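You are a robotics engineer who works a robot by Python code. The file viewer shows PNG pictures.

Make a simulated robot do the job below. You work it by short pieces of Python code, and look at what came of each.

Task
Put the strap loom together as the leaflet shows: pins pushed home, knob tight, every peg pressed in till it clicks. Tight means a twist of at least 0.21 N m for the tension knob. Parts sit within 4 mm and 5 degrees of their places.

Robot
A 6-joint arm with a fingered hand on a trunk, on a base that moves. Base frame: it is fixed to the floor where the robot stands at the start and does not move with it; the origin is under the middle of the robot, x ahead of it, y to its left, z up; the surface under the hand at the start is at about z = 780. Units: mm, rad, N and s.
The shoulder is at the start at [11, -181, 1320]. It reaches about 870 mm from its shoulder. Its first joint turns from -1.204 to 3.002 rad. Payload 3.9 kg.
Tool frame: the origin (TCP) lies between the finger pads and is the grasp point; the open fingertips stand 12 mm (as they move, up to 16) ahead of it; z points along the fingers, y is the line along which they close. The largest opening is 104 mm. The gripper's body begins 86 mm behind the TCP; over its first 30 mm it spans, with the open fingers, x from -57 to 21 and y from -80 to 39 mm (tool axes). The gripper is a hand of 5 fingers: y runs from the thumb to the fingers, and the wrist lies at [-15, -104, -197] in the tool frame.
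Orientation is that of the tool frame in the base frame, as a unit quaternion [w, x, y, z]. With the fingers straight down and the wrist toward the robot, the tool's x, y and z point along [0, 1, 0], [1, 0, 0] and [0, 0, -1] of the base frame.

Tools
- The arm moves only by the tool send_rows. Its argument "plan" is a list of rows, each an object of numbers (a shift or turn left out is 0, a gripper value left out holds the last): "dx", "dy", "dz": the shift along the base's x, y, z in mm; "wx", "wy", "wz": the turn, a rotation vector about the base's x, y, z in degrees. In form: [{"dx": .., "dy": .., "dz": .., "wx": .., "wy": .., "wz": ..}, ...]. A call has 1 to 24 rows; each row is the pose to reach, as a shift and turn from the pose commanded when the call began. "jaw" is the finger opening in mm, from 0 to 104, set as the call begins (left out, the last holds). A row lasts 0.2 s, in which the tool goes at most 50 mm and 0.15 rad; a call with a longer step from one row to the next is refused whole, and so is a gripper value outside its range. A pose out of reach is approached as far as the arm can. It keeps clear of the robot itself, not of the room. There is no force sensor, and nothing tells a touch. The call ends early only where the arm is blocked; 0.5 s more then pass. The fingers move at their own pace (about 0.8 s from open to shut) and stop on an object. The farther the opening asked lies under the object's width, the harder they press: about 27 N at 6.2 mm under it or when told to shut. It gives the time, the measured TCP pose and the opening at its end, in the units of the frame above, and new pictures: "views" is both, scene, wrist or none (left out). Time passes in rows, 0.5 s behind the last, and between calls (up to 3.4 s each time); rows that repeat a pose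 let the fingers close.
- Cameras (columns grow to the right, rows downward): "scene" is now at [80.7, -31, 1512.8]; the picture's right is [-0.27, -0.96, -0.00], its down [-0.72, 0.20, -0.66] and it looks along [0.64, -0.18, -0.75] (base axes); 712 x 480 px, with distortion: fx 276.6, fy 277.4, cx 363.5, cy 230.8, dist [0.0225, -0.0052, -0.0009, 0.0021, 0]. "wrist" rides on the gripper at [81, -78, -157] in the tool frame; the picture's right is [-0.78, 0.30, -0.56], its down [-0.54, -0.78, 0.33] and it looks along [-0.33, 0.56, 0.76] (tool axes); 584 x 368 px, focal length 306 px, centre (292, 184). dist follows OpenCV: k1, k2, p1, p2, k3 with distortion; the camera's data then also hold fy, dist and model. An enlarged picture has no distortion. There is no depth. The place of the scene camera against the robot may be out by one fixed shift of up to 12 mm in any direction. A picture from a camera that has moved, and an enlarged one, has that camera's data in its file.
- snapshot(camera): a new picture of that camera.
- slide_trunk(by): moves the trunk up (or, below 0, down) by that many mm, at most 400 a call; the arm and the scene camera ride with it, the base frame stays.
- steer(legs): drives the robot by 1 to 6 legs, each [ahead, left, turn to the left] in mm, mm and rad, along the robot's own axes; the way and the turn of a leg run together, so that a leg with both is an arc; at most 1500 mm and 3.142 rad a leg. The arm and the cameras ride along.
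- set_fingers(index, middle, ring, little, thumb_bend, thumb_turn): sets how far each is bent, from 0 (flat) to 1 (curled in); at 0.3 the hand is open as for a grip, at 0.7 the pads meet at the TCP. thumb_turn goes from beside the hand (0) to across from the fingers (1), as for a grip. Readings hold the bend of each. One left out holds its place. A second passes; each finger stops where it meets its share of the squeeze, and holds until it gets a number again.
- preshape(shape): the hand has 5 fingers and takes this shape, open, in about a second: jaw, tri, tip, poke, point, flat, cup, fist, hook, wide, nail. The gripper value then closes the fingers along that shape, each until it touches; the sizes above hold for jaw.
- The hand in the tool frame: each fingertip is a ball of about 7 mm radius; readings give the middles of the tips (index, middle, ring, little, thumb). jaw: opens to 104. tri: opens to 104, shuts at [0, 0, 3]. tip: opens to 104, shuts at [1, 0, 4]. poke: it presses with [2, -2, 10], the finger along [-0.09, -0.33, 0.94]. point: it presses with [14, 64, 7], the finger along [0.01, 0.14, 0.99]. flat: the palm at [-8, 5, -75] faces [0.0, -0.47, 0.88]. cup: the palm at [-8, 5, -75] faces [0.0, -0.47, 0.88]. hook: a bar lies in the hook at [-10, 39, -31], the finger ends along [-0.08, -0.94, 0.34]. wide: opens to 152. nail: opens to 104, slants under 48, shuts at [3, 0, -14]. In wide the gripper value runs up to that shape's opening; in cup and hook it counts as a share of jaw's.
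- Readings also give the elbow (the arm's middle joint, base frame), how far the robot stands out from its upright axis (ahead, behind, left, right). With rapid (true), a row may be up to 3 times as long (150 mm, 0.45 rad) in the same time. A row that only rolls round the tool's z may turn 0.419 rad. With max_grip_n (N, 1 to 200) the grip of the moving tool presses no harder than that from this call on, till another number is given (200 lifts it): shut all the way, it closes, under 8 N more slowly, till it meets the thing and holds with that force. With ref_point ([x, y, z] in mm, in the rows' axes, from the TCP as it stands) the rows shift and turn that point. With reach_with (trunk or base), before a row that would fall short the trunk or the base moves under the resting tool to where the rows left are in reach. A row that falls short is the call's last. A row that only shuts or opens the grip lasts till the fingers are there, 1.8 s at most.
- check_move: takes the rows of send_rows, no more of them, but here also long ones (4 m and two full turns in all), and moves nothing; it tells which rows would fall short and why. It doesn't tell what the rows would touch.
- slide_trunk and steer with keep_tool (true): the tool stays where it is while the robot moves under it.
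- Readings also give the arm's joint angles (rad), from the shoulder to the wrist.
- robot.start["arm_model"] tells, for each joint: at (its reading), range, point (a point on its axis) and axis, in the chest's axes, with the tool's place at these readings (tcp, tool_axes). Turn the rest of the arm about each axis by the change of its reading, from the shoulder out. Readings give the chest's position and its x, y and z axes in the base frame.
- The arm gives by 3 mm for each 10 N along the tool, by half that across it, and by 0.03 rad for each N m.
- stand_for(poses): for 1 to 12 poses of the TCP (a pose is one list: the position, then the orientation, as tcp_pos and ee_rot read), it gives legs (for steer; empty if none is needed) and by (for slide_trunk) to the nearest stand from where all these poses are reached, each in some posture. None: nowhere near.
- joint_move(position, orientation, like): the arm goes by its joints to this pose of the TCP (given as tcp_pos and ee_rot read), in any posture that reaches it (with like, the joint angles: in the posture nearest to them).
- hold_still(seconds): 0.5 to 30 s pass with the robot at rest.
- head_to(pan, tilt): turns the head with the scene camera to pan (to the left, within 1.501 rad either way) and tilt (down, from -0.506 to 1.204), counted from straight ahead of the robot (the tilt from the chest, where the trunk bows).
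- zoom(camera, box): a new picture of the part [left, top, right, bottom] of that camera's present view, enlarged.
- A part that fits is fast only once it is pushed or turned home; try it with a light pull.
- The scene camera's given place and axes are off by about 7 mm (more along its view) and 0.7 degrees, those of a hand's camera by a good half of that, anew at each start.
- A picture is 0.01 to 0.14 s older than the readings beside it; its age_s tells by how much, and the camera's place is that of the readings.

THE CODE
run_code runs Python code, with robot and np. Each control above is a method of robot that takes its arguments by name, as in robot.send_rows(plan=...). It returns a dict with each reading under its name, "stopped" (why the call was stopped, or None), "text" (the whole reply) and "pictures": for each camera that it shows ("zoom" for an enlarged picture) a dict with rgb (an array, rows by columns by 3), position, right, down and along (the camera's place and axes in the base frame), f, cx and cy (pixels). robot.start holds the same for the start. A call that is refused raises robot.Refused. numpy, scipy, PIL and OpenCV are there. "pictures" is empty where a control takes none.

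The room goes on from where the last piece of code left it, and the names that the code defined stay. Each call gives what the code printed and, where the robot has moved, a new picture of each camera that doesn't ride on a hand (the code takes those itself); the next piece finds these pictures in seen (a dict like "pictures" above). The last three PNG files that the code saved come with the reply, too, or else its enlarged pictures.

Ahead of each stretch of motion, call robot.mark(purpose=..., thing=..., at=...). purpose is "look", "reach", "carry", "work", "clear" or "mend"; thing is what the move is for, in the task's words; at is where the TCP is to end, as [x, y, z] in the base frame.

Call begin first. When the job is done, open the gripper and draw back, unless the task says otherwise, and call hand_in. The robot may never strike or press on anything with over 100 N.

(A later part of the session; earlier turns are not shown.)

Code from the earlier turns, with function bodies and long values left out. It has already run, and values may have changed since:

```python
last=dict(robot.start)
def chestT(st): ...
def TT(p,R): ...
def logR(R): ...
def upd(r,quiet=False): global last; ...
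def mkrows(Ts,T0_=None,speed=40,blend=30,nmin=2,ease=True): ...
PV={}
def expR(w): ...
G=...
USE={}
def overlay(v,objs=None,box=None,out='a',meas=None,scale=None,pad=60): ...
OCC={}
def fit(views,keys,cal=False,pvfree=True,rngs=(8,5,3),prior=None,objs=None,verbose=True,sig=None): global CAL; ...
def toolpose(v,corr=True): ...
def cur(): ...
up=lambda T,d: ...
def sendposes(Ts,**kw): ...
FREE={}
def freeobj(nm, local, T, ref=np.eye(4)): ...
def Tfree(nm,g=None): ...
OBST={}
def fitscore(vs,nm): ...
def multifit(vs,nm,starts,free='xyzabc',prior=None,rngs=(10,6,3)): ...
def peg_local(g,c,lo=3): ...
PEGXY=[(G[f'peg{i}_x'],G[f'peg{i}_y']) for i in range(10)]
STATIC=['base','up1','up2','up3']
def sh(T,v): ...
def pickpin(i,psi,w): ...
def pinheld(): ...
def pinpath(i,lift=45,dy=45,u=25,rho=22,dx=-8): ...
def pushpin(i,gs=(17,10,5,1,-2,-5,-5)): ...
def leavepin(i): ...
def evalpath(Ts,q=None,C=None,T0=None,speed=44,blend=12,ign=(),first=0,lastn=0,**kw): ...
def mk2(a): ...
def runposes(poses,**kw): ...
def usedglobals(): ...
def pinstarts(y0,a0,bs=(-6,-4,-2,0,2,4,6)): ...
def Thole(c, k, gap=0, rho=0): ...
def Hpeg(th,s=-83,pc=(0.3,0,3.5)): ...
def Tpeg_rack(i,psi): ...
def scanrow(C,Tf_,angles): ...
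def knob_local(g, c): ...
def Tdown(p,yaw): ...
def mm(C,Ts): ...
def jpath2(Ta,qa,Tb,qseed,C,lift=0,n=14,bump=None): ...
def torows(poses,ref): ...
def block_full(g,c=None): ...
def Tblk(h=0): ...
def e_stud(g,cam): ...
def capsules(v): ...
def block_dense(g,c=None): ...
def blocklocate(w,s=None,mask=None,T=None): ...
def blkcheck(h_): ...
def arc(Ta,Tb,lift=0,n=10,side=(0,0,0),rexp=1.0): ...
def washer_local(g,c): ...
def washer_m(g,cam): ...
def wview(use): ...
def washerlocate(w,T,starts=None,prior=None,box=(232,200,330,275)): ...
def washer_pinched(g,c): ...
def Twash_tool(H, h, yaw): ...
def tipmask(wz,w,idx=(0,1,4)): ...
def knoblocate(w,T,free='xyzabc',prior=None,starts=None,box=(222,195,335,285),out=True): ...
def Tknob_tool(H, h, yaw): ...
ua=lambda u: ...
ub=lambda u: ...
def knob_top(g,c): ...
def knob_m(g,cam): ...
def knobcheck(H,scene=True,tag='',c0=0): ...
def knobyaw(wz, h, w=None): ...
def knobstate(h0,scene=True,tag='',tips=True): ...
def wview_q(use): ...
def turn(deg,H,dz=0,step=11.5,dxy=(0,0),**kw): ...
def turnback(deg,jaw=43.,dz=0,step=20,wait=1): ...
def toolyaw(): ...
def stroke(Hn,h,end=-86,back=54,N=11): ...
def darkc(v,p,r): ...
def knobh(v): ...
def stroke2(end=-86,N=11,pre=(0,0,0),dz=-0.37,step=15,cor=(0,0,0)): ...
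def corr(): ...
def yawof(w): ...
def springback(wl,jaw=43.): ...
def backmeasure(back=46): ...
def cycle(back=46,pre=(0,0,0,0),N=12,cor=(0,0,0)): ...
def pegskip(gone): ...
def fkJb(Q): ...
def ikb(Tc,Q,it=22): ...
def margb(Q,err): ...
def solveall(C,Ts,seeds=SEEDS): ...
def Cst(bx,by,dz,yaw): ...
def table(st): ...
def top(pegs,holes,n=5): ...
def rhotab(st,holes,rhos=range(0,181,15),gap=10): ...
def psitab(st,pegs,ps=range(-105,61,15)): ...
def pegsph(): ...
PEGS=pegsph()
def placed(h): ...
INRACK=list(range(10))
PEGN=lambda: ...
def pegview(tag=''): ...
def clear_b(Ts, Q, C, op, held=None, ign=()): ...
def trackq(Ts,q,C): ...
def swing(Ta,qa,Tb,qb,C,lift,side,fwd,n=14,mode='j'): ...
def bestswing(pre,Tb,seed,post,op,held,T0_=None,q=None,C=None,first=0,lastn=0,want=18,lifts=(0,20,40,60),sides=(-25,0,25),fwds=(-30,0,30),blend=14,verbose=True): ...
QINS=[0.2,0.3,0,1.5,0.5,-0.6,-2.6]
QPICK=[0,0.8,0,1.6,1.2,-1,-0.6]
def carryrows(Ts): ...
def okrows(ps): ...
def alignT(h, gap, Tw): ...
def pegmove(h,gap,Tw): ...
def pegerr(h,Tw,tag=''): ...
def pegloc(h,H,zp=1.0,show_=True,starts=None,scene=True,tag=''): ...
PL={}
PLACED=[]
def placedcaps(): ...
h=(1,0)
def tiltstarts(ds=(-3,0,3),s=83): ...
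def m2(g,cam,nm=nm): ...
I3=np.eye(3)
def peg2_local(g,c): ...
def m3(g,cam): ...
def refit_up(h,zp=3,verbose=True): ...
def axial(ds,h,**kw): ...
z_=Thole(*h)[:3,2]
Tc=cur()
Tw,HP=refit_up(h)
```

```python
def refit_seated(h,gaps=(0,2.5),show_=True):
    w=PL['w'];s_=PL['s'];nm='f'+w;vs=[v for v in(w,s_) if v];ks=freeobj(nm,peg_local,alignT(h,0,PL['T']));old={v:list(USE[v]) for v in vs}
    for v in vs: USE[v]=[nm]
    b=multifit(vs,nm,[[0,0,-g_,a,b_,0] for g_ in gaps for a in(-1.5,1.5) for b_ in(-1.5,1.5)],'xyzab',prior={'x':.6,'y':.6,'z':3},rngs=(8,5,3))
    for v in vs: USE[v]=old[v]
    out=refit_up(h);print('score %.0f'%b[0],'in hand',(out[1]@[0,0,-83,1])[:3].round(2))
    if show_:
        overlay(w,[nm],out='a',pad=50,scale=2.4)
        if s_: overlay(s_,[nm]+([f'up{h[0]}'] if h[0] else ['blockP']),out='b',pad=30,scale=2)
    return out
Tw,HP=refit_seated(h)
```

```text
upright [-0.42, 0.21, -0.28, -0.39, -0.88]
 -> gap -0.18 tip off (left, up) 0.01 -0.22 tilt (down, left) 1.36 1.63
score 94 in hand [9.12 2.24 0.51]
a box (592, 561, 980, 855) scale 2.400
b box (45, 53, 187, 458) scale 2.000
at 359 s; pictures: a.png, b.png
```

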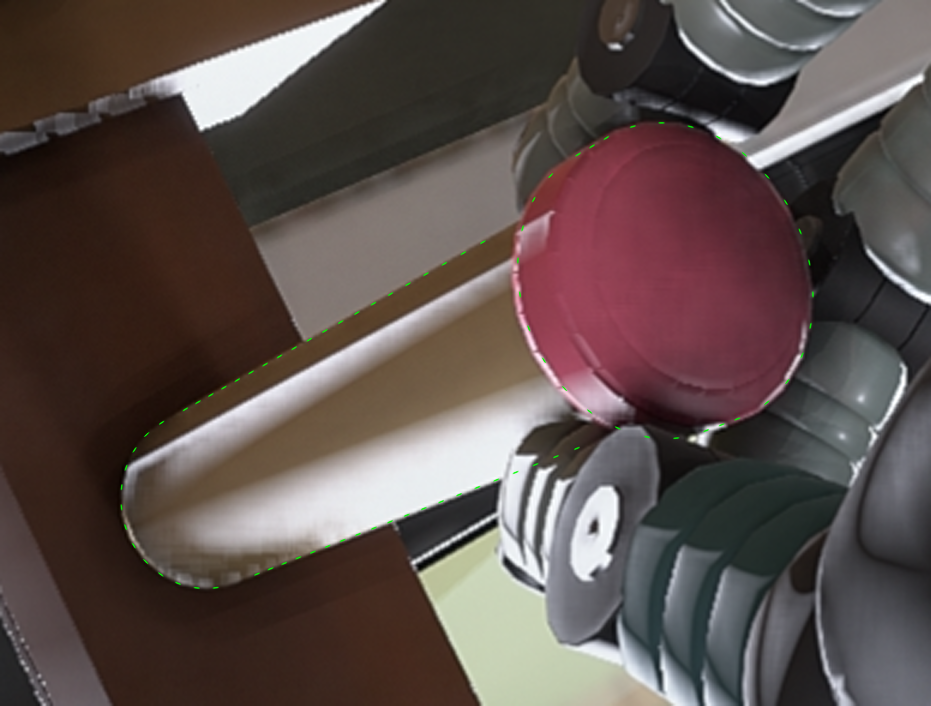

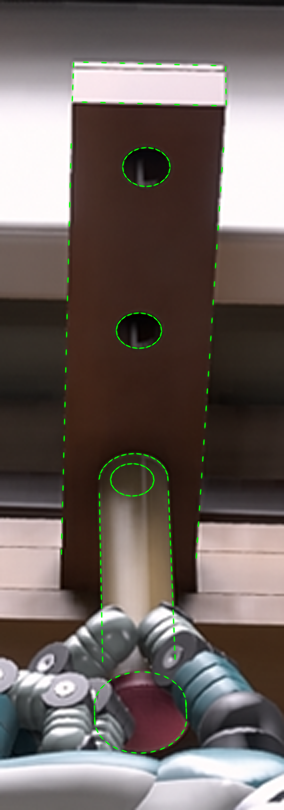

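```python
TC=[None]
def sendT(ps,**kw):
    # rows to true poses, counted from my running estimate of the commanded pose
    nc=int(np.ceil(len(ps)/24));per=int(np.ceil(len(ps)/nc))
    for i in range(nc):
        ch=ps[i*per:(i+1)*per];r=upd(robot.send_rows(plan=torows(ch,TC[0]),**(kw if i==0 else {})),quiet=i<nc-1);TC[0]=ch[-1].copy()
        if r['stopped']: print(r['text']);break
    return r
def sync(w,tag=''):
    Tt=toolpose(w)
    if TC[0] is not None: print(tag,'landed off',(Tt[:3,3]-TC[0][:3,3]).round(2),np.degrees(logR(Tt[:3,:3]@TC[0][:3,:3].T)).round(2))
    TC[0]=Tt
TC[0]=toolpose(PL['w']);Tc=TC[0].copy();z_=Thole(*h)[:3,2]
robot.mark(purpose='clear',thing='peg',at=[float(v) for v in (Tc[:3,3]-z_*42).round()])
sendT([sh(Tc,z_*1),sh(Tc,-z_*3),sh(Tc,-z_*20),sh(Tc,-z_*42)],jaw=40.,max_grip_n=200)
Tseat=alignT(h,0,Tw)
def seatcheck(h,tag=''):
    w=wview_q([o for o in STATIC if o!=f'up{h[0]}']+(['blockP'] if h[0] in(0,3) else []));return w
pegloc(h,np.linalg.inv(cur())@Tseat,zp=3,show_=False);Tw,_=refit_seated(h);sync(PL['w'])
```

```text
t 360.3 tcp [704.9, -153.3, 900.6] rot [0.654, -0.231, 0.683, -0.228] open 39.0 q [0.297, 0.026, 0.0, 1.374, 0.518, -0.583, -2.648] stopped None
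score 83 in hand [ 9.63  1.4  44.71] [-1.13 -2.31] tips [[9.1, 26.6, 4.2], [-8.8, 26.7, 3.9], [1.2, -28.6, 3.2]]
 gap 1.29 tip off (left, up) -0.67 -0.31 tilt (down, left) 0.76 1.89
upright [-0.47, 0.12, -0.46, -0.35, -0.85]
 -> gap 0.13 tip off (left, up) 0.19 -0.30 tilt (down, left) 0.75 3.04
score 140 in hand [10.37  0.36 45.88]
a box (538, 620, 857, 877) scale 2.400
b box (44, 53, 187, 459) scale 2.000
 landed off [-3.53 -2.23  1.11] [-0.15  0.11  0.1 ]
at 360 s; pictures: scene, a.png, b.png
```

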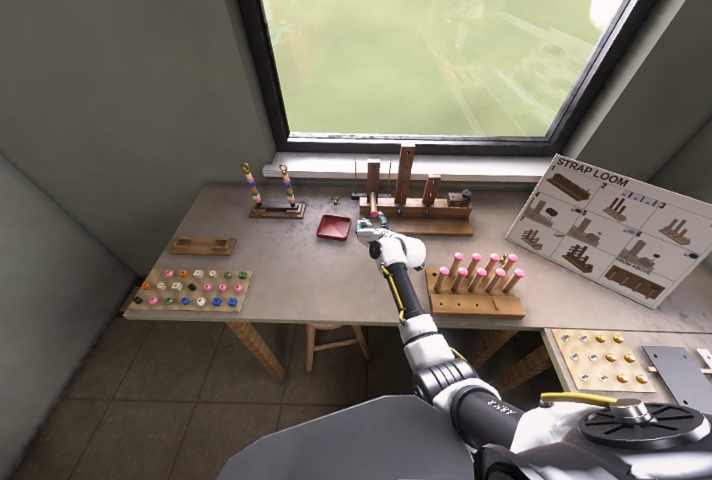

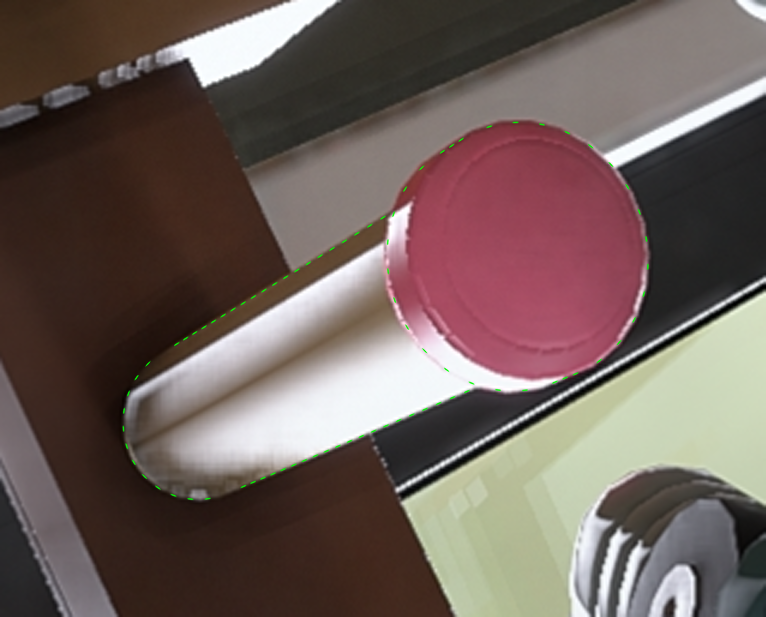

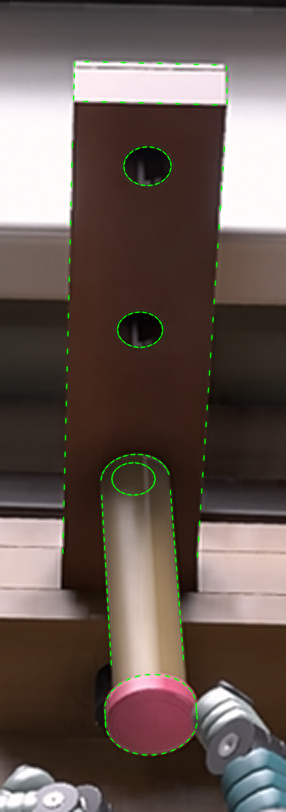

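```python
PLACED.append(h);placed(h)
Hp=Hpeg(0,pc=(0.4,-0.1,3.5));Hpi=np.linalg.inv(Hp)
def pickview(i,psi):
    w=wview_q(PEGN()+STATIC);Hn=np.linalg.inv(toolpose(w))@Tpeg_rack(i,psi);print('peg in hand',(Hn@[0,0,-83,1])[:3].round(2),'wanted',(Hp@[0,0,-83,1])[:3].round(2),PV[w].round(2));sync(w);return w,Hn
def fetch(i,psi,pre=(),first_rows=(),**kw):
    Tg=Tpeg_rack(i,psi)@Hpi;T_=first_rows[-1] if len(first_rows) else TC[0]
    b=bestswing(list(pre),up(Tg,48),QPICK,[up(Tg,25),Tg],40,None,T0_=T_,first=0,lastn=3,want=16,blend=16)
    ps=list(first_rows)+mkrows(b[1],T_,speed=47,blend=16)
    Q=trackq(ps,np.array(last['joint angles']),chestT(last))[0];print('last rows',[(p[:3,3]-Tg[:3,3]).round(0).tolist() for p in ps[-4:]],clear_b(ps[-3:],Q[-3:],chestT(last),40,ign=pegskip([i])))
    assert b[2]['cl'][0]>8 and okrows(ps)
    robot.mark(purpose='reach',thing='peg',at=[float(v) for v in Tg[:3,3].round()])
    sendT(ps,**kw);return pickview(i,psi)
w,Hn=fetch(1,-45);overlay(w,out='a',scale=0.6)
```

```text
{'mode': 'c', 'lift': 0, 'side': 0, 'fwd': 0, 'n': 18, 'cl': (17.9, ('cap1', 'hand', 13)), 'm': np.float64(0.19), 'dq': np.float64(0.19)}
last rows [[12.0, 20.0, 46.0], [2.0, 3.0, 47.0], [0.0, 0.0, 16.0], [0.0, 0.0, 0.0]] (7.7, ('cap2', 'hand', 2))
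t 364.2 tcp [564.0, -390.7, 880.1] rot [-0.001, 0.382, 0.924, -0.001] open 39.2 q [0.103, 0.761, 0.0, 1.588, 1.1, -1.131, -0.583] stopped None
peg in hand [ 0.75 -2.27  2.07] wanted [ 0.1  -0.18  2.94] [ 0.07 -1.06 -0.93 -0.02  0.1  -0.04]
 landed off [ 1.93  1.03 -0.88] [-0.11  0.07  0.23]
a box (363, 0, 1753, 1105) scale 0.600
at 364 s; pictures: scene, a.png
```

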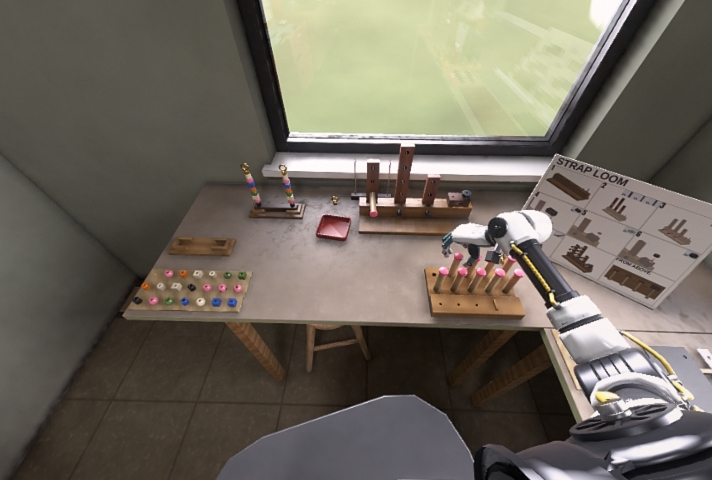

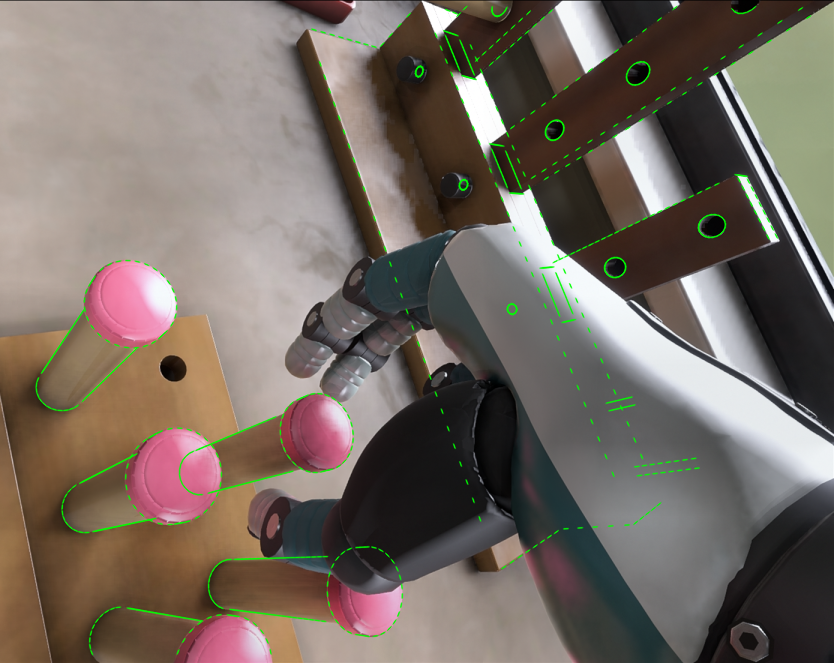

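```python
Hp=Hpeg(0,pc=(0.4,1.1,3.5));Hpi=np.linalg.inv(Hp)
def takepeg(i,psi,jaw=11.):
    Tg=Tpeg_rack(i,psi)@Hpi;Tg[2,3]=np.clip(TC[0][2,3],Tg[2,3]-1.5,Tg[2,3]+0.5)
    sendT([Tg,Tg,Tg],jaw=jaw);print(np.array(last['fingertips'])[[0,1,4]].tolist(),last['bend'])
    INRACK.remove(i);OBST.pop(f'peg{i}');OBST.pop(f'cap{i}')
    w=wview_q(PEGN()+STATIC);tipmask(w,w);nm='f'+w;ks=freeobj(nm,peg_local,Tpeg_rack(i,psi));USE[w]=[nm];OCC[w]=[(np.array([x,y,800.]),np.array([x,y,888.]),14) for x,y in [PEGXY[j] for j in INRACK]]
    multifit([w],nm,[[0,0,0,a,b_,0] for a in(-1.2,0,1.2) for b_ in(-1.2,0,1.2)],'xyab',prior={'x':.2,'y':.2},rngs=(6,4,3));overlay(w,out='a',pad=60,scale=2)
    Hn=np.linalg.inv(toolpose(w))@Tfree(nm);print('in hand',(Hn@[0,0,-83,1])[:3].round(2),np.degrees(Hn[:2,2]).round(2));sync(w);return Hn
HP=takepeg(1,-45)
```

```text
t 365.3 tcp [560.6, -392.3, 880.8] rot [-0.002, 0.385, 0.923, 0.0] open 14.3 q [0.086, 0.773, 0.0, 1.6, 1.105, -1.115, -0.569] stopped None
[[9.7, 13.6, 4.6], [-9.7, 12.7, 3.2], [0.0, -13.3, 1.7]] [0.65, 0.66, 0.97, 0.98, 0.65, 1.0]
a box (611, 576, 1026, 873) scale 2.000
in hand [-1.04  3.24  1.73] [ 0.51 -1.28]
 landed off [-0.42 -0.04 -0.35] [-0.09  0.09 -0.28]
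at 365 s; pictures: scene, a.png
```

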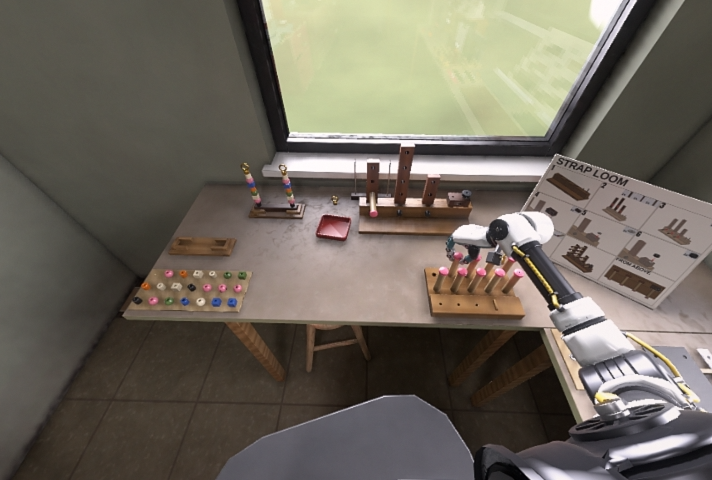

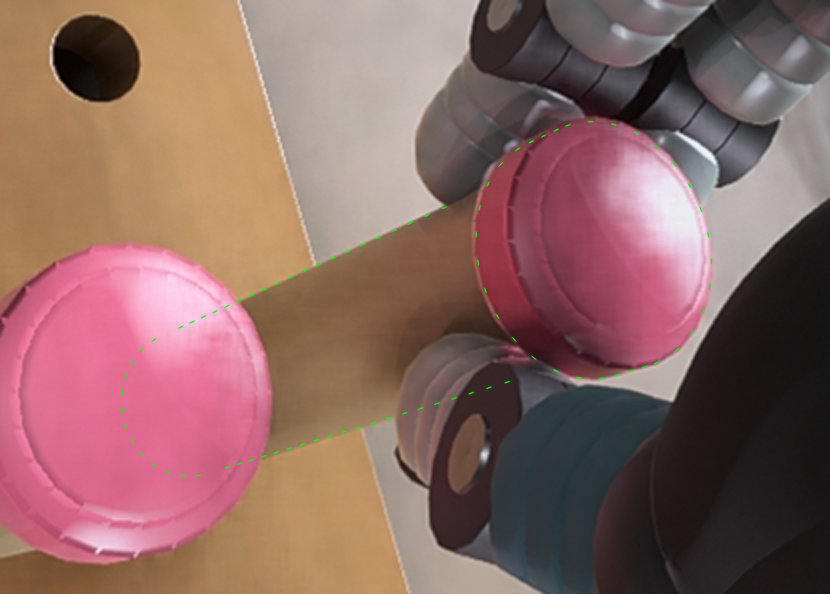

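```python
def carry(h,rho,H,gap=19):
    Tpre=Thole(*h,gap,rho) if h[0] else Tblockhole(gap,rho);z=Tpre[:3,2];Tpre=Tpre@np.linalg.inv(H);Tc=TC[0];T21=up(Tc,19)
    b=bestswing([up(Tc,25)],sh(Tpre,-z*16),QINS,[Tpre],14,PEGS,T0_=T21,first=1,lastn=2,want=16)
    ps=[up(Tc,7),T21]+mkrows(b[1],T21,speed=47,blend=14)
    Q,we,m=trackq(ps,np.array(last['joint angles']),chestT(last));print('end q',Q[-1].round(2),'margin %.2f'%m,clear_b(ps[-2:],Q[-2:],chestT(last),14,PEGS,ign=['post1','post2','post3','block']))
    assert b[2]['cl'][0]>8 and okrows(ps)
    robot.mark(purpose='carry',thing='peg',at=[float(v) for v in (Tpre[:3,3]+z*gap).round()]);sendT(ps)
def freestarts(): return [[dx+ox,dy+oy,0,-np.degrees(dy/83),np.degrees(dx/83),0] for dx in(-3,0,3) for dy in(-3,0,3) for ox,oy in[(0,0),(2,0),(-2,0)]]
h=(1,1);HP=Hpeg(0,pc=(0.3,2.3,1.8))
carry(h,150,HP)
Tw,HP=pegloc(h,HP,starts=freestarts(),zp=2);Tw,HP=refit_up(h,2);sync(PL['w'])
```

```text
{'mode': 'c', 'lift': 20, 'side': 0, 'fwd': 0, 'n': 17, 'cl': (16.4, ('rack', 'held', 0)), 'm': np.float64(0.19), 'dq': np.float64(0.21)}
end q [ 0.35  0.05  0.    1.38  0.6  -0.52 -2.58] margin 0.19 (18.2, ('pc(1, 0)', 'hand', 1))
t 369.5 tcp [729.0, -155.1, 946.6] rot [0.682, -0.163, 0.683, -0.204] open 13.6 q [0.342, 0.045, 0.0, 1.395, 0.581, -0.531, -2.571] stopped None
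score 88 in hand [-0.44  1.93  0.95] [ 1.97 -1.13] tips [[8.9, 13.0, 3.7], [-9.7, 12.7, 3.2], [0.3, -14.3, 2.7]]
 gap 18.60 tip off (left, up) -3.40 -1.75 tilt (down, left) 1.18 -1.77
a box (612, 590, 1015, 862) scale 2.400
b box (37, 177, 186, 433) scale 2.600
upright [-0.57, 0.27, -0.58, -0.26, -0.84]
 -> gap 18.77 tip off (left, up) -3.48 -1.64 tilt (down, left) 1.18 -1.87
 landed off [ 0.62 -0.44 -0.28] [-0.05  0.04  0.2 ]
at 369 s; pictures: scene, a.png, b.png
```

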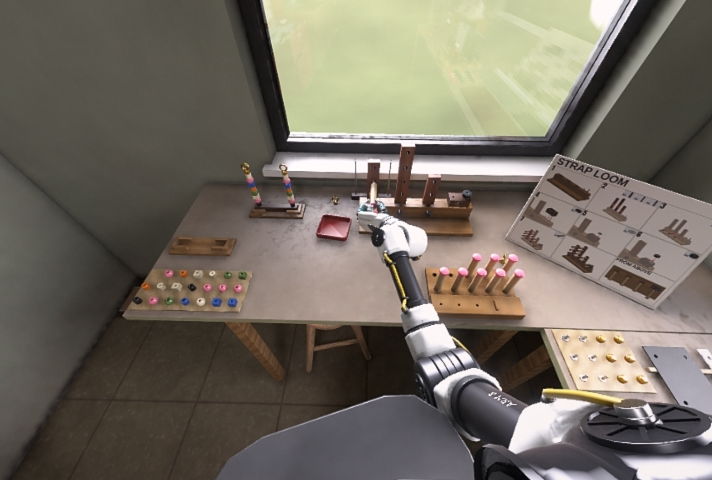

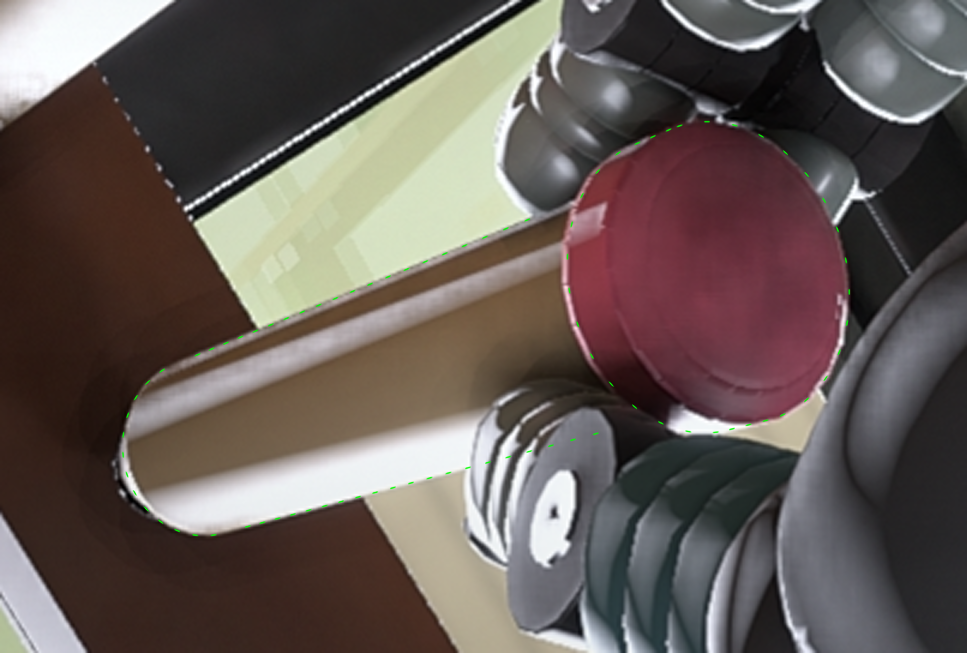

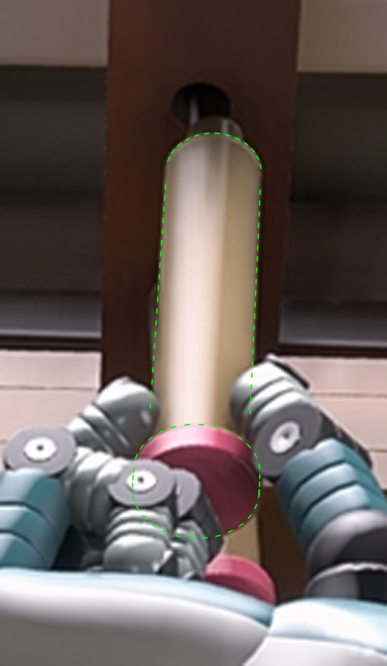

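```python
def toolat(h,gap,H,Tw,lean=None):
    c=h[0]
    if lean is not None and c:
        sv={k:G[k] for k in(f'up{c}_b',f'up{c}_z')};G[f'up{c}_b'],G[f'up{c}_z']=lean;T=alignT(h,gap,Tw);G.update(sv)
    else: T=alignT(h,gap,Tw)
    return T@np.linalg.inv(H)
def enter(h,gaps=(16,13,9,5)):
    ps=[toolat(h,g_,PL['H'],PL['T']) for g_ in gaps];assert okrows(ps);sendT(ps)
    pegloc(h,PL['H'],starts=tiltstarts((-2,0,2)),zp=1.5);refit_up(h,1.5);Tt=toolpose(PL['w']);print('hand behind its aim',(Tt[:3,3]-TC[0][:3,3]).round(2))
enter(h)
```

```text
t 370.8 tcp [743.8, -155.4, 945.0] rot [0.692, -0.174, 0.673, -0.194] open 13.7 q [0.386, 0.077, 0.0, 1.33, 0.714, -0.524, -2.69] stopped None
score 98 in hand [-0.45  1.94  0.97] [ 2.2 -1.6] tips [[8.9, 13.0, 3.7], [-9.7, 12.7, 3.2], [0.3, -14.3, 2.7]]
 gap 5.49 tip off (left, up) -0.19 0.12 tilt (down, left) -0.00 -0.26
a box (610, 589, 1015, 864) scale 2.400
b box (37, 160, 185, 415) scale 2.600
upright [-0.63, 0.14, -0.76, 0.23, -0.02]
 -> gap 7.74 tip off (left, up) -0.05 0.14 tilt (down, left) -0.82 -0.74
hand behind its aim [-0.28  0.3   0.14]
at 371 s; pictures: scene, a.png, b.png
```

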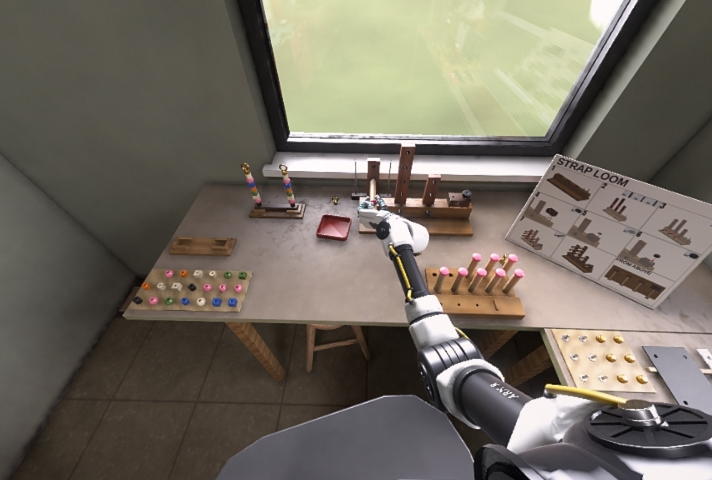

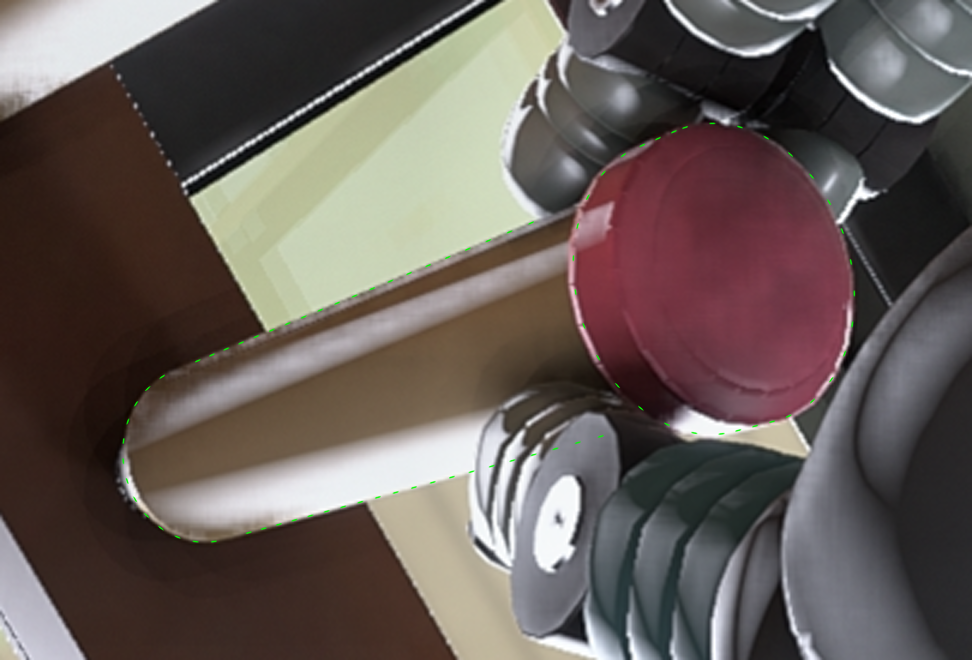

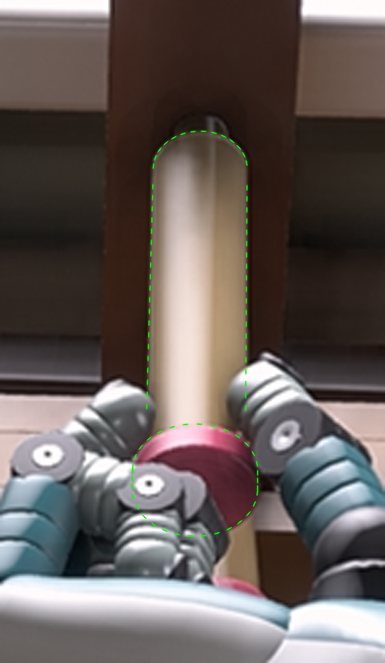

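```python
def refit_up(h,zp=3,verbose=True):
    w=PL['w'];s_=PL['s'];nm='f'+w;ks=FREE[nm][2];c=h[0];vs=[v for v in(w,s_) if v]
    if c:
        ku=[f'up{c}_{x}' for x in 'xyzab'];g0_={k:G[k] for k in ku};best=None
        for v in vs: OCC[v]=OCC.get(v,[])[:len(PLACED)]+[((Tfree(nm)@[0,0,-3,1])[:3],(Tfree(nm)@[0,0,-96,1])[:3],11)]
        for b0 in(-0.9,-0.3,0.4,1.0):
            G.update(g0_);G[ku[4]]=b0+UPB[c];G[ku[2]]=UPZ[c]+0.2*b0
            fit(vs,ku,objs=[f'up{c}'],pvfree=False,rngs=(4,3),prior={ku[0]:(g0_[ku[0]],0.15),ku[1]:(g0_[ku[1]],0.4),ku[2]:(G[ku[2]],0.25),ku[3]:(g0_[ku[3]],0.5),ku[4]:(G[ku[4]],1)},verbose=False);sc=fitscore(vs,f'up{c}')
            if best is None or sc>best[0]: best=(sc,{k:G[k] for k in ku})
        G.update(best[1])
        for v in vs: OCC[v]=placedcaps()
        fit(vs,ku+ks[:5],rngs=(3,3),prior={**{k:(G[k],0.4) for k in ku},ku[0]:(G[ku[0]],0.15),ku[2]:(G[ku[2]],0.2),ks[2]:(0,zp)},verbose=False)
        if verbose: print('upright',[round(G[k],2) for k in ku],'score %.0f'%best[0])
    PL['T']=Tfree(nm);PL['H']=np.linalg.inv(toolpose(w))@PL['T'];PL['e']=pegerr(h,PL['T'],' ->');return PL['T'],PL['H']
UPB={1:0.05,2:0.0,3:0.0};UPZ={1:-0.35,2:-0.2,3:-0.4}
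refit_up(h,1.5);assert PL['e'][0]<9.3
def LB(c): return (UPB[c]+0.97,UPZ[c]+0.2)
def LF(c): return (UPB[c]-0.9,UPZ[c]-0.2)
def press(h,depth=9.5,look=True):
    H=PL['H'];Tw=PL['T'];L=LB(h[0]) if h[0] else None
    ps=[toolat(h,g_,H,Tw,L) for g_ in (4,-1,-6,-depth,-depth)];assert okrows(ps)
    robot.mark(purpose='work',thing='peg',at=[float(v) for v in toolat(h,0,H,Tw,L)[:3,3].round()]);PL['H0']=H;sendT(ps)
    if h[0]: G[f'up{h[0]}_b'],G[f'up{h[0]}_z']=L
    pegloc(h,H@TT([0,0,-1.5],I3),zp=3,show_=False);refit_seated(h);Tt=toolpose(PL['w']);print('hand behind its aim',(Tt[:3,3]-TC[0][:3,3]).round(2))
press(h)
```

```text
upright [-0.68, 0.31, -0.21, -0.23, 1.03] score 146
 -> gap 9.82 tip off (left, up) -0.24 0.10 tilt (down, left) -1.90 -0.27
Traceback (most recent call last):
  File "code259", line 16, in <module>
    refit_up(h,1.5);assert PL['e'][0]<9.3
                           ^^^^^^^^^^^^^^
AssertionError
at 371 s; pictures: none, as the robot has not moved
```

```python
enter(h,gaps=(8,5.5,4))
```

```text
t 371.9 tcp [747.4, -156.5, 947.7] rot [0.682, -0.178, 0.684, -0.189] open 14.3 q [0.41, 0.084, 0.0, 1.318, 0.691, -0.567, -2.646] stopped None
score 94 in hand [-0.72  1.82  0.3 ] [ 1.96 -1.75] tips [[7.6, 12.6, 3.9], [-8.9, 11.4, 1.9], [0.2, -14.7, 2.0]]
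 gap 5.94 tip off (left, up) -0.24 0.17 tilt (down, left) -0.11 -0.05
a box (613, 589, 1018, 866) scale 2.400
b box (38, 154, 186, 405) scale 2.600
upright [-0.59, 0.35, -0.07, -0.4, 1.01] score 135
 -> gap 5.92 tip off (left, up) -0.25 0.15 tilt (down, left) -0.09 0.11
hand behind its aim [-1.62 -0.09 -0.25]
at 372 s; pictures: scene, a.png, b.png
```

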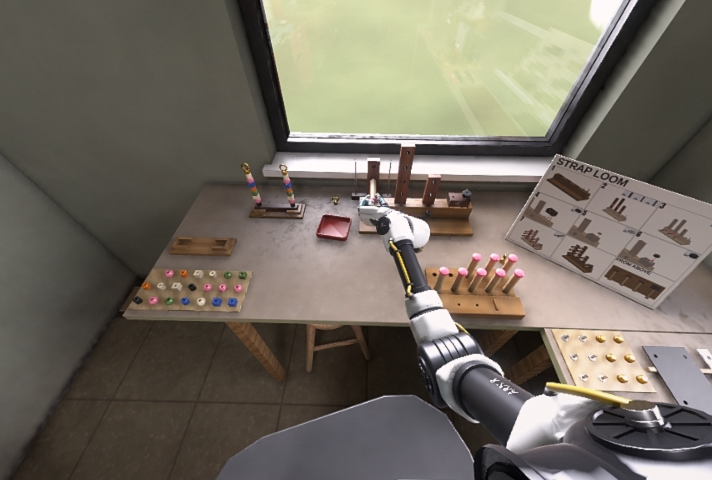

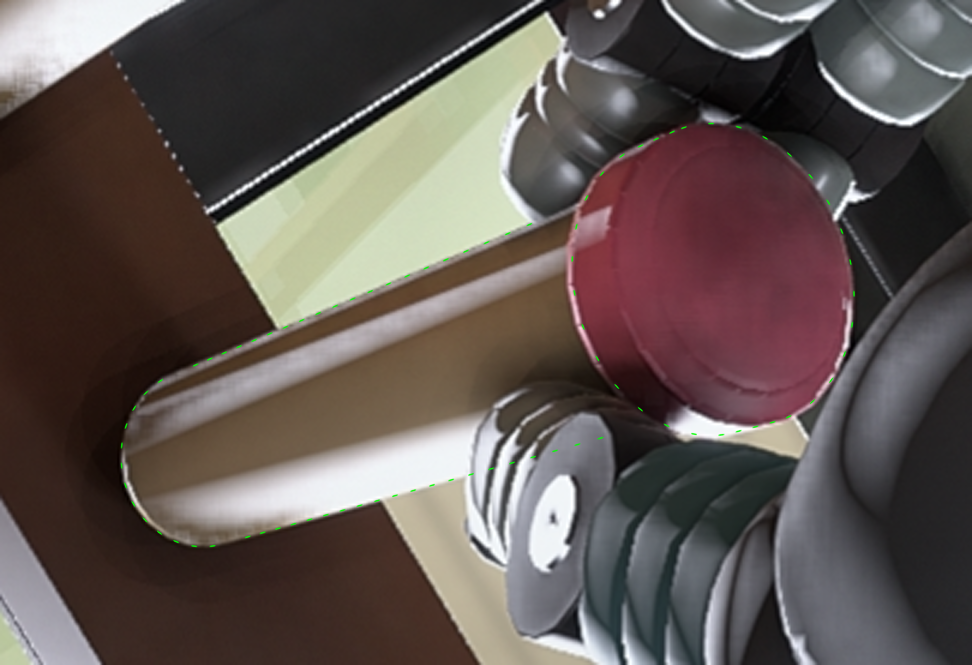

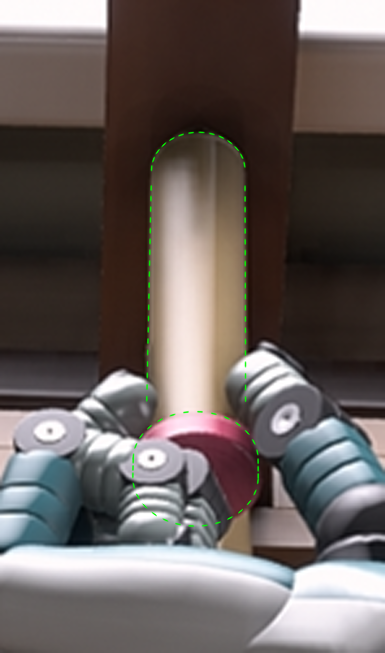

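```python
def LB(c): return (UPB[c]+0.97,UPZ[c]+0.2)
def LF(c): return (UPB[c]-0.9,UPZ[c]-0.2)
def press(h,depth=9.5,gaps=(1,-3.5,-7.5)):
    H=PL['H'];Tw=PL['T'];L=LB(h[0]) if h[0] else None
    ps=[toolat(h,g_,H,Tw,L) for g_ in (*gaps,-depth)];assert okrows(ps)
    robot.mark(purpose='work',thing='peg',at=[float(v) for v in toolat(h,0,H,Tw,L)[:3,3].round()]);PL['H0']=H;sendT(ps)
    if h[0]: G[f'up{h[0]}_b'],G[f'up{h[0]}_z']=L
    pegloc(h,H@TT([0,0,-1.5],I3),zp=3,show_=False);refit_seated(h);Tt=toolpose(PL['w']);print('hand behind its aim',(Tt[:3,3]-TC[0][:3,3]).round(2))
press(h,9.0)
```

```text
t 373.2 tcp [757.0, -156.9, 947.6] rot [0.68, -0.18, 0.685, -0.188] open 14.9 q [0.454, 0.089, 0.0, 1.253, 0.726, -0.557, -2.679] stopped None
score 90 in hand [-0.85  1.93 -2.95] [ 1.78 -2.49] tips [[7.6, 12.6, 3.9], [-8.9, 11.4, 1.9], [0.2, -13.1, 2.2]]
 gap -0.49 tip off (left, up) -0.16 0.22 tilt (down, left) -0.50 -0.28
upright [-0.65, 0.49, -0.08, -0.31, 1.19] score 132
 -> gap -0.33 tip off (left, up) -0.17 0.27 tilt (down, left) -0.69 -0.14
score 82 in hand [-0.68  1.71 -2.93]
a box (617, 585, 1028, 868) scale 2.400
b box (44, 46, 185, 377) scale 2.000
hand behind its aim [-4.97  0.7  -0.54]
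at 373 s; pictures: scene, a.png, b.png
```

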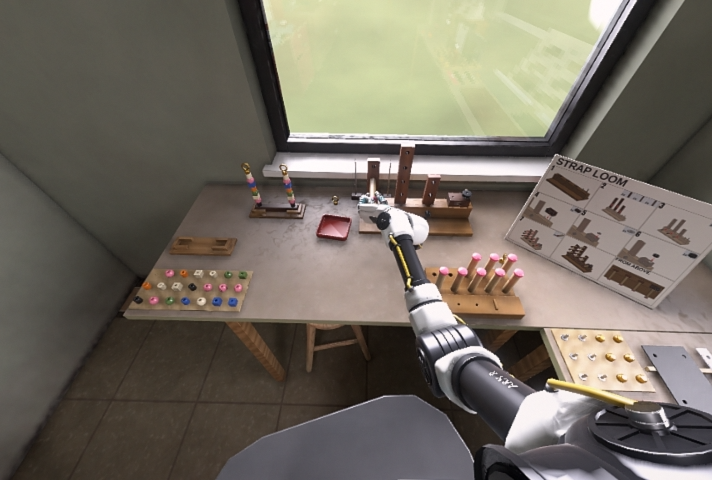

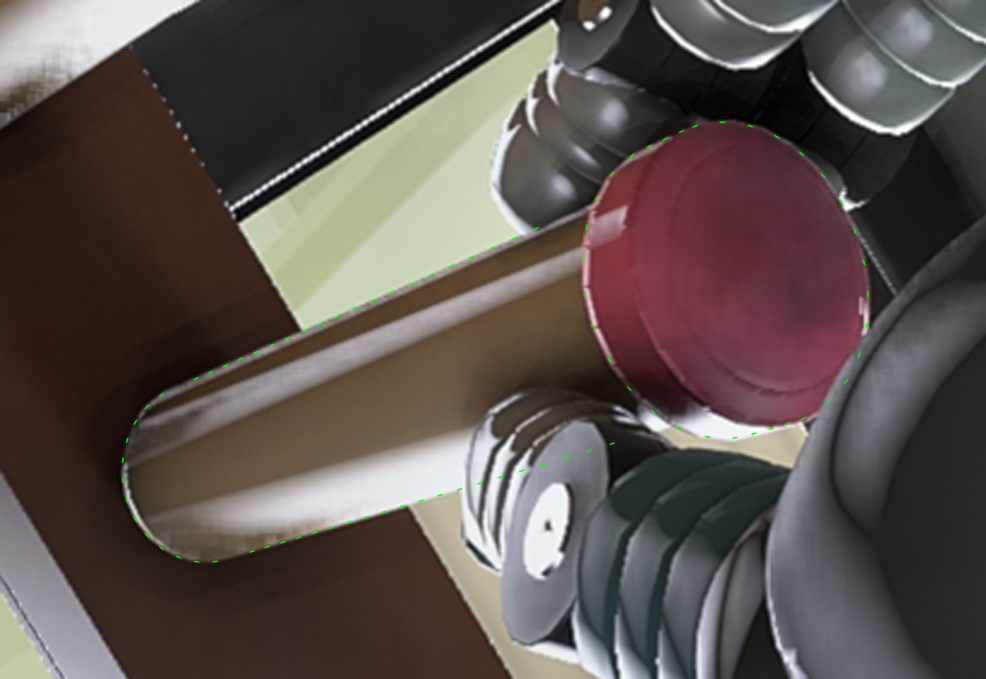

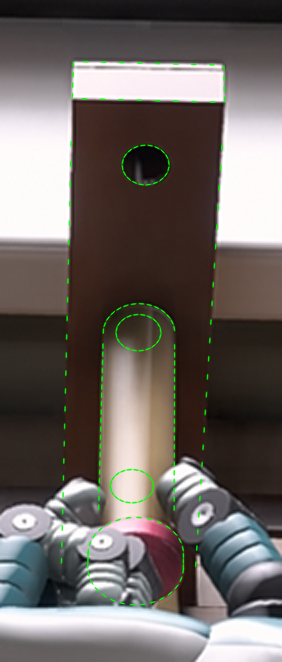

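```python
def pull(h,d=2.2):
    H=PL['H'].copy();H[:3,3]+=H[:3,2]*0.8;Tw=PL['T'];c=h[0];Lb,Lf=(LB(c),LF(c)) if c else (None,None)
    ps=[toolat(h,-1.5,H,Tw,Lb),toolat(h,0,H,Tw,Lf),toolat(h,d,H,Tw,Lf)];assert okrows(ps);sendT(ps)
    if c: G[f'up{c}_b'],G[f'up{c}_z']=Lf
    pegloc(h,H@TT([0,0,1],I3),zp=3,show_=False);refit_seated(h,gaps=(0,2.5,5));Tt=toolpose(PL['w']);print('hand behind its aim',(Tt[:3,3]-TC[0][:3,3]).round(2))
pull(h)
```

```text
t 374.3 tcp [751.1, -155.6, 945.6] rot [0.687, -0.176, 0.679, -0.19] open 11.9 q [0.414, 0.084, 0.0, 1.299, 0.728, -0.541, -2.691] stopped None
score 93 in hand [-0.36  1.8  -0.92] [ 1.29 -2.67] tips [[8.9, 13.1, 3.7], [-8.7, 13.8, 3.9], [0.3, -14.3, 2.6]]
 gap -0.38 tip off (left, up) -0.11 0.22 tilt (down, left) -0.38 -0.31
upright [-0.51, 0.71, -0.82, -0.21, -1.06] score 128
 -> gap -0.47 tip off (left, up) -0.13 0.19 tilt (down, left) -0.24 -0.18
score 96 in hand [-0.23  1.65 -0.64]
a box (614, 587, 1019, 871) scale 2.400
b box (43, 53, 186, 389) scale 2.000
hand behind its aim [ 0.92  0.33 -0.05]
at 374 s; pictures: scene, a.png, b.png
```

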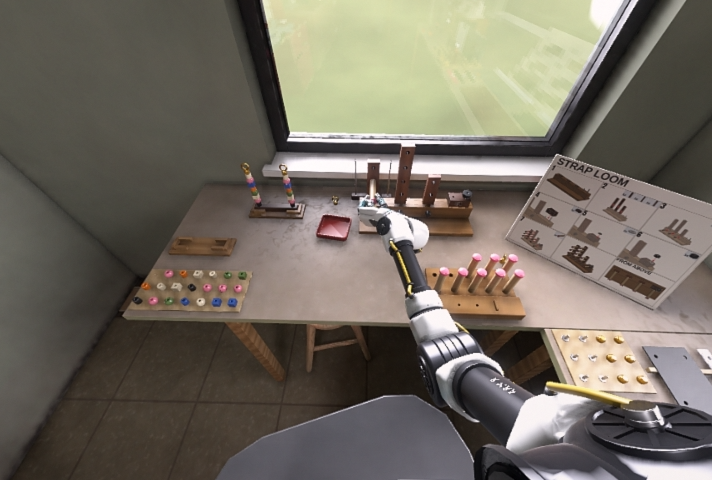

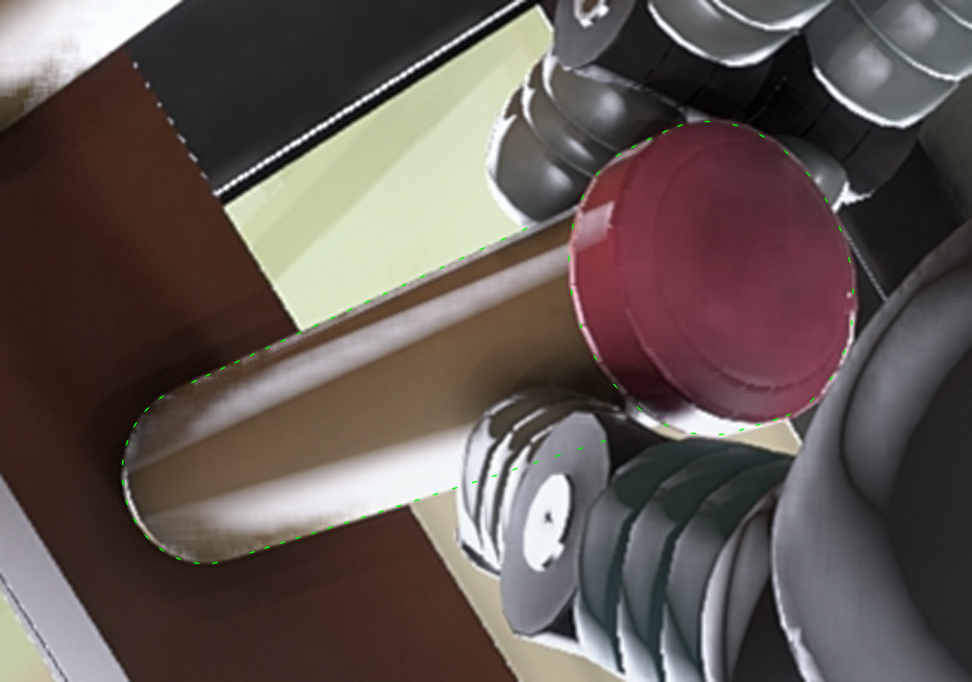

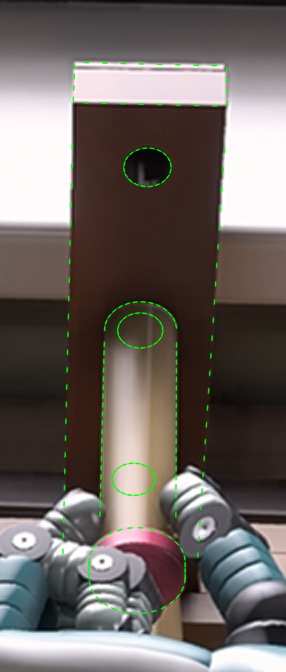

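```python
def leave_and_fetch(h,i,psi):
    PLACED.append(h);placed(h);z=PL['T'][:3,2];Tc=TC[0].copy()
    fr=[sh(Tc,-z*0.5),sh(Tc,-z*12),sh(Tc,-z*34)]
    robot.mark(purpose='clear',thing='peg',at=[float(v) for v in fr[-1][:3,3].round()])
    Tg=Tpeg_rack(i,psi)@Hpi;T_=fr[-1]
    b=bestswing([sh(Tc,-z*44)],up(Tg,48),QPICK,[up(Tg,25),Tg],40,None,T0_=T_,first=0,lastn=3,want=15,blend=16)
    ps=mkrows(b[1],T_,speed=47,blend=16)
    Q=trackq(ps,np.array(last['joint angles']),chestT(last))[0];print('last rows',[(p[:3,3]-Tg[:3,3]).round(0).tolist() for p in ps[-4:]],clear_b(ps[-3:],Q[-3:],chestT(last),40,ign=pegskip([i])))
    assert b[2]['cl'][0]>7 and okrows(fr+ps)
    sendT(fr,jaw=40.)
    robot.mark(purpose='reach',thing='peg',at=[float(v) for v in Tg[:3,3].round()])
    sendT(ps);w,Hn=pickview(i,psi);overlay(w,out='a',scale=0.6);return Hn
Hn=leave_and_fetch(h,2,-45)
```

```text
{'mode': 'c', 'lift': 0, 'side': 0, 'fwd': 0, 'n': 18, 'cl': (19.4, ('pc(1, 1)', 'hand', 0)), 'm': np.float64(0.22), 'dq': np.float64(0.21)}
last rows [[12.0, 24.0, 49.0], [2.0, 3.0, 48.0], [0.0, -0.0, 16.0], [0.0, -0.0, 0.0]] (7.7, ('cap3', 'hand', 2))
t 376.4 tcp [716.8, -154.1, 944.1] rot [0.687, -0.177, 0.679, -0.189] open 39.3 q [0.302, 0.065, 0.0, 1.45, 0.653, -0.565, -2.623] stopped None
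t 380.2 tcp [558.0, -441.3, 882.1] rot [0.001, 0.382, 0.924, 0.001] open 39.3 q [0.063, 0.89, 0.0, 1.51, 1.276, -1.061, -0.682] stopped None
peg in hand [-0.27 -0.06  3.81] wanted [0.1  1.02 2.94] [ 0.73  0.5  -1.1   0.05  0.06  0.11]
 landed off [0.49 1.01 0.87] [ 0.09 -0.19  0.15]
a box (329, 0, 1640, 1105) scale 0.600
at 380 s; pictures: scene, a.png
```

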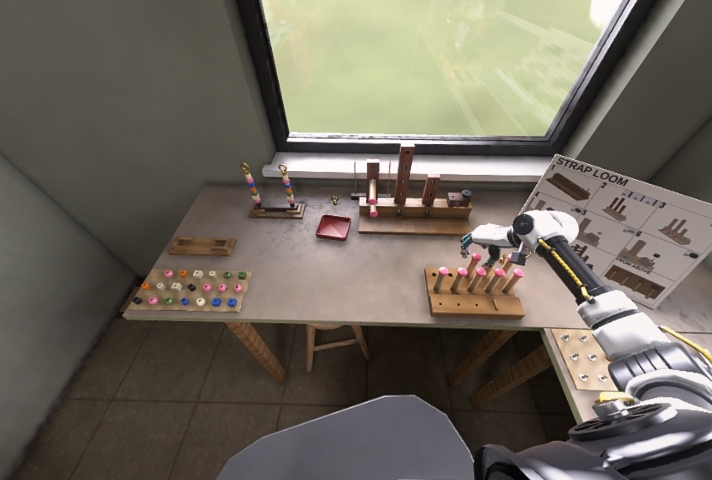

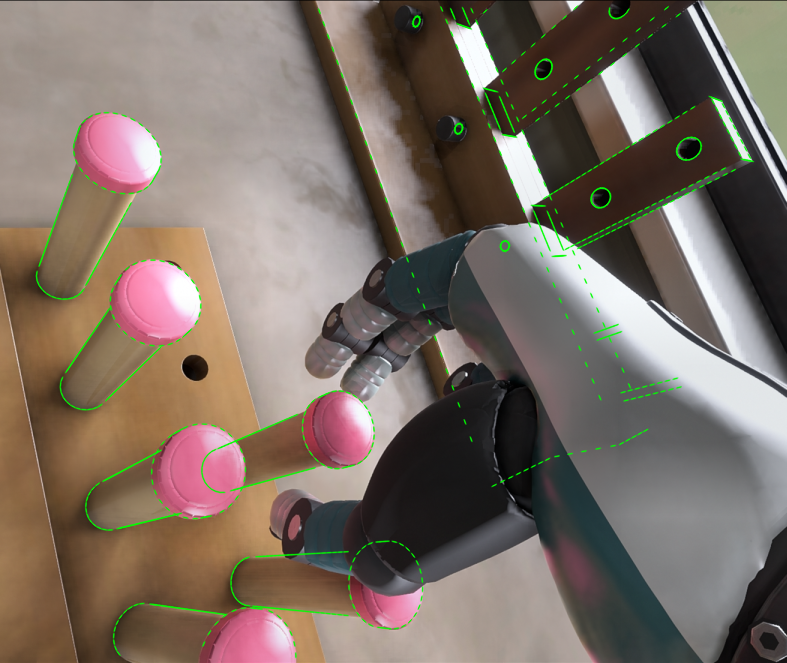

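```python
def takepeg(i,psi,jaw=11.):
    Tg=Tpeg_rack(i,psi)@Hpi;Tg[2,3]=np.clip(TC[0][2,3],Tg[2,3]-1.0,Tg[2,3]+0.3)
    sendT([Tg,Tg],jaw=jaw);ft=np.array(last['fingertips'])[[0,1,4]];print(ft.tolist(),last['bend'])
    assert 11.5<last['opening']<17.5 and abs(ft[0,1]-ft[1,1])<4.5,'grip'
    INRACK.remove(i);OBST.pop(f'peg{i}');OBST.pop(f'cap{i}')
def Hprior(p=(-0.3,1.9,1.2),t=(1.6,-1.1)):
    R=expR(np.radians([-t[1],t[0],0]));return TT(np.array(p)+R[:,2]*83,R)
def arrive(h,H):
    pegloc(h,H,starts=freestarts(),zp=2);refit_up(h,2);sync(PL['w'])
takepeg(2,-45);h=(1,2);carry(h,152,Hprior());arrive(h,Hprior())
```

```text
t 381.1 tcp [558.0, -441.4, 880.8] rot [-0.003, 0.385, 0.923, 0.001] open 16.4 q [0.065, 0.888, 0.0, 1.506, 1.272, -1.066, -0.674] stopped None
[[8.7, 14.6, 4.5], [-8.6, 12.7, 3.4], [-0.1, -12.0, 1.9]] [0.65, 0.67, 0.97, 0.98, 0.64, 1.0]
{'mode': 'c', 'lift': 0, 'side': 0, 'fwd': 0, 'n': 17, 'cl': (16.5, ('rack', 'held', 0)), 'm': np.float64(0.22), 'dq': np.float64(0.19)}
end q [ 0.34  0.08  0.    1.54  0.59 -0.64 -2.5 ] margin 0.22 (18.5, ('pc(1, 1)', 'hand', 1))
t 385.3 tcp [726.7, -154.1, 998.8] rot [0.696, -0.157, 0.676, -0.183] open 15.1 q [0.337, 0.066, 0.0, 1.539, 0.578, -0.63, -2.496] stopped None
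score 87 in hand [-0.13  2.12  2.52] [ 1.22 -1.53] tips [[8.7, 14.6, 4.5], [-8.9, 12.0, 3.4], [-0.3, -14.4, 1.7]]
 gap 18.23 tip off (left, up) -0.37 -0.79 tilt (down, left) -0.76 -0.29
a box (612, 589, 1009, 865) scale 2.400
b box (39, 94, 190, 357) scale 2.600
upright [-0.6, 0.14, -0.68, -0.22, -0.9] score 117
 -> gap 18.36 tip off (left, up) 0.10 -0.86 tilt (down, left) -0.91 -0.27
 landed off [-0.08 -0.06 -1.91] [ 0.32 -0.22 -0.09]
at 385 s; pictures: scene, a.png, b.png
```

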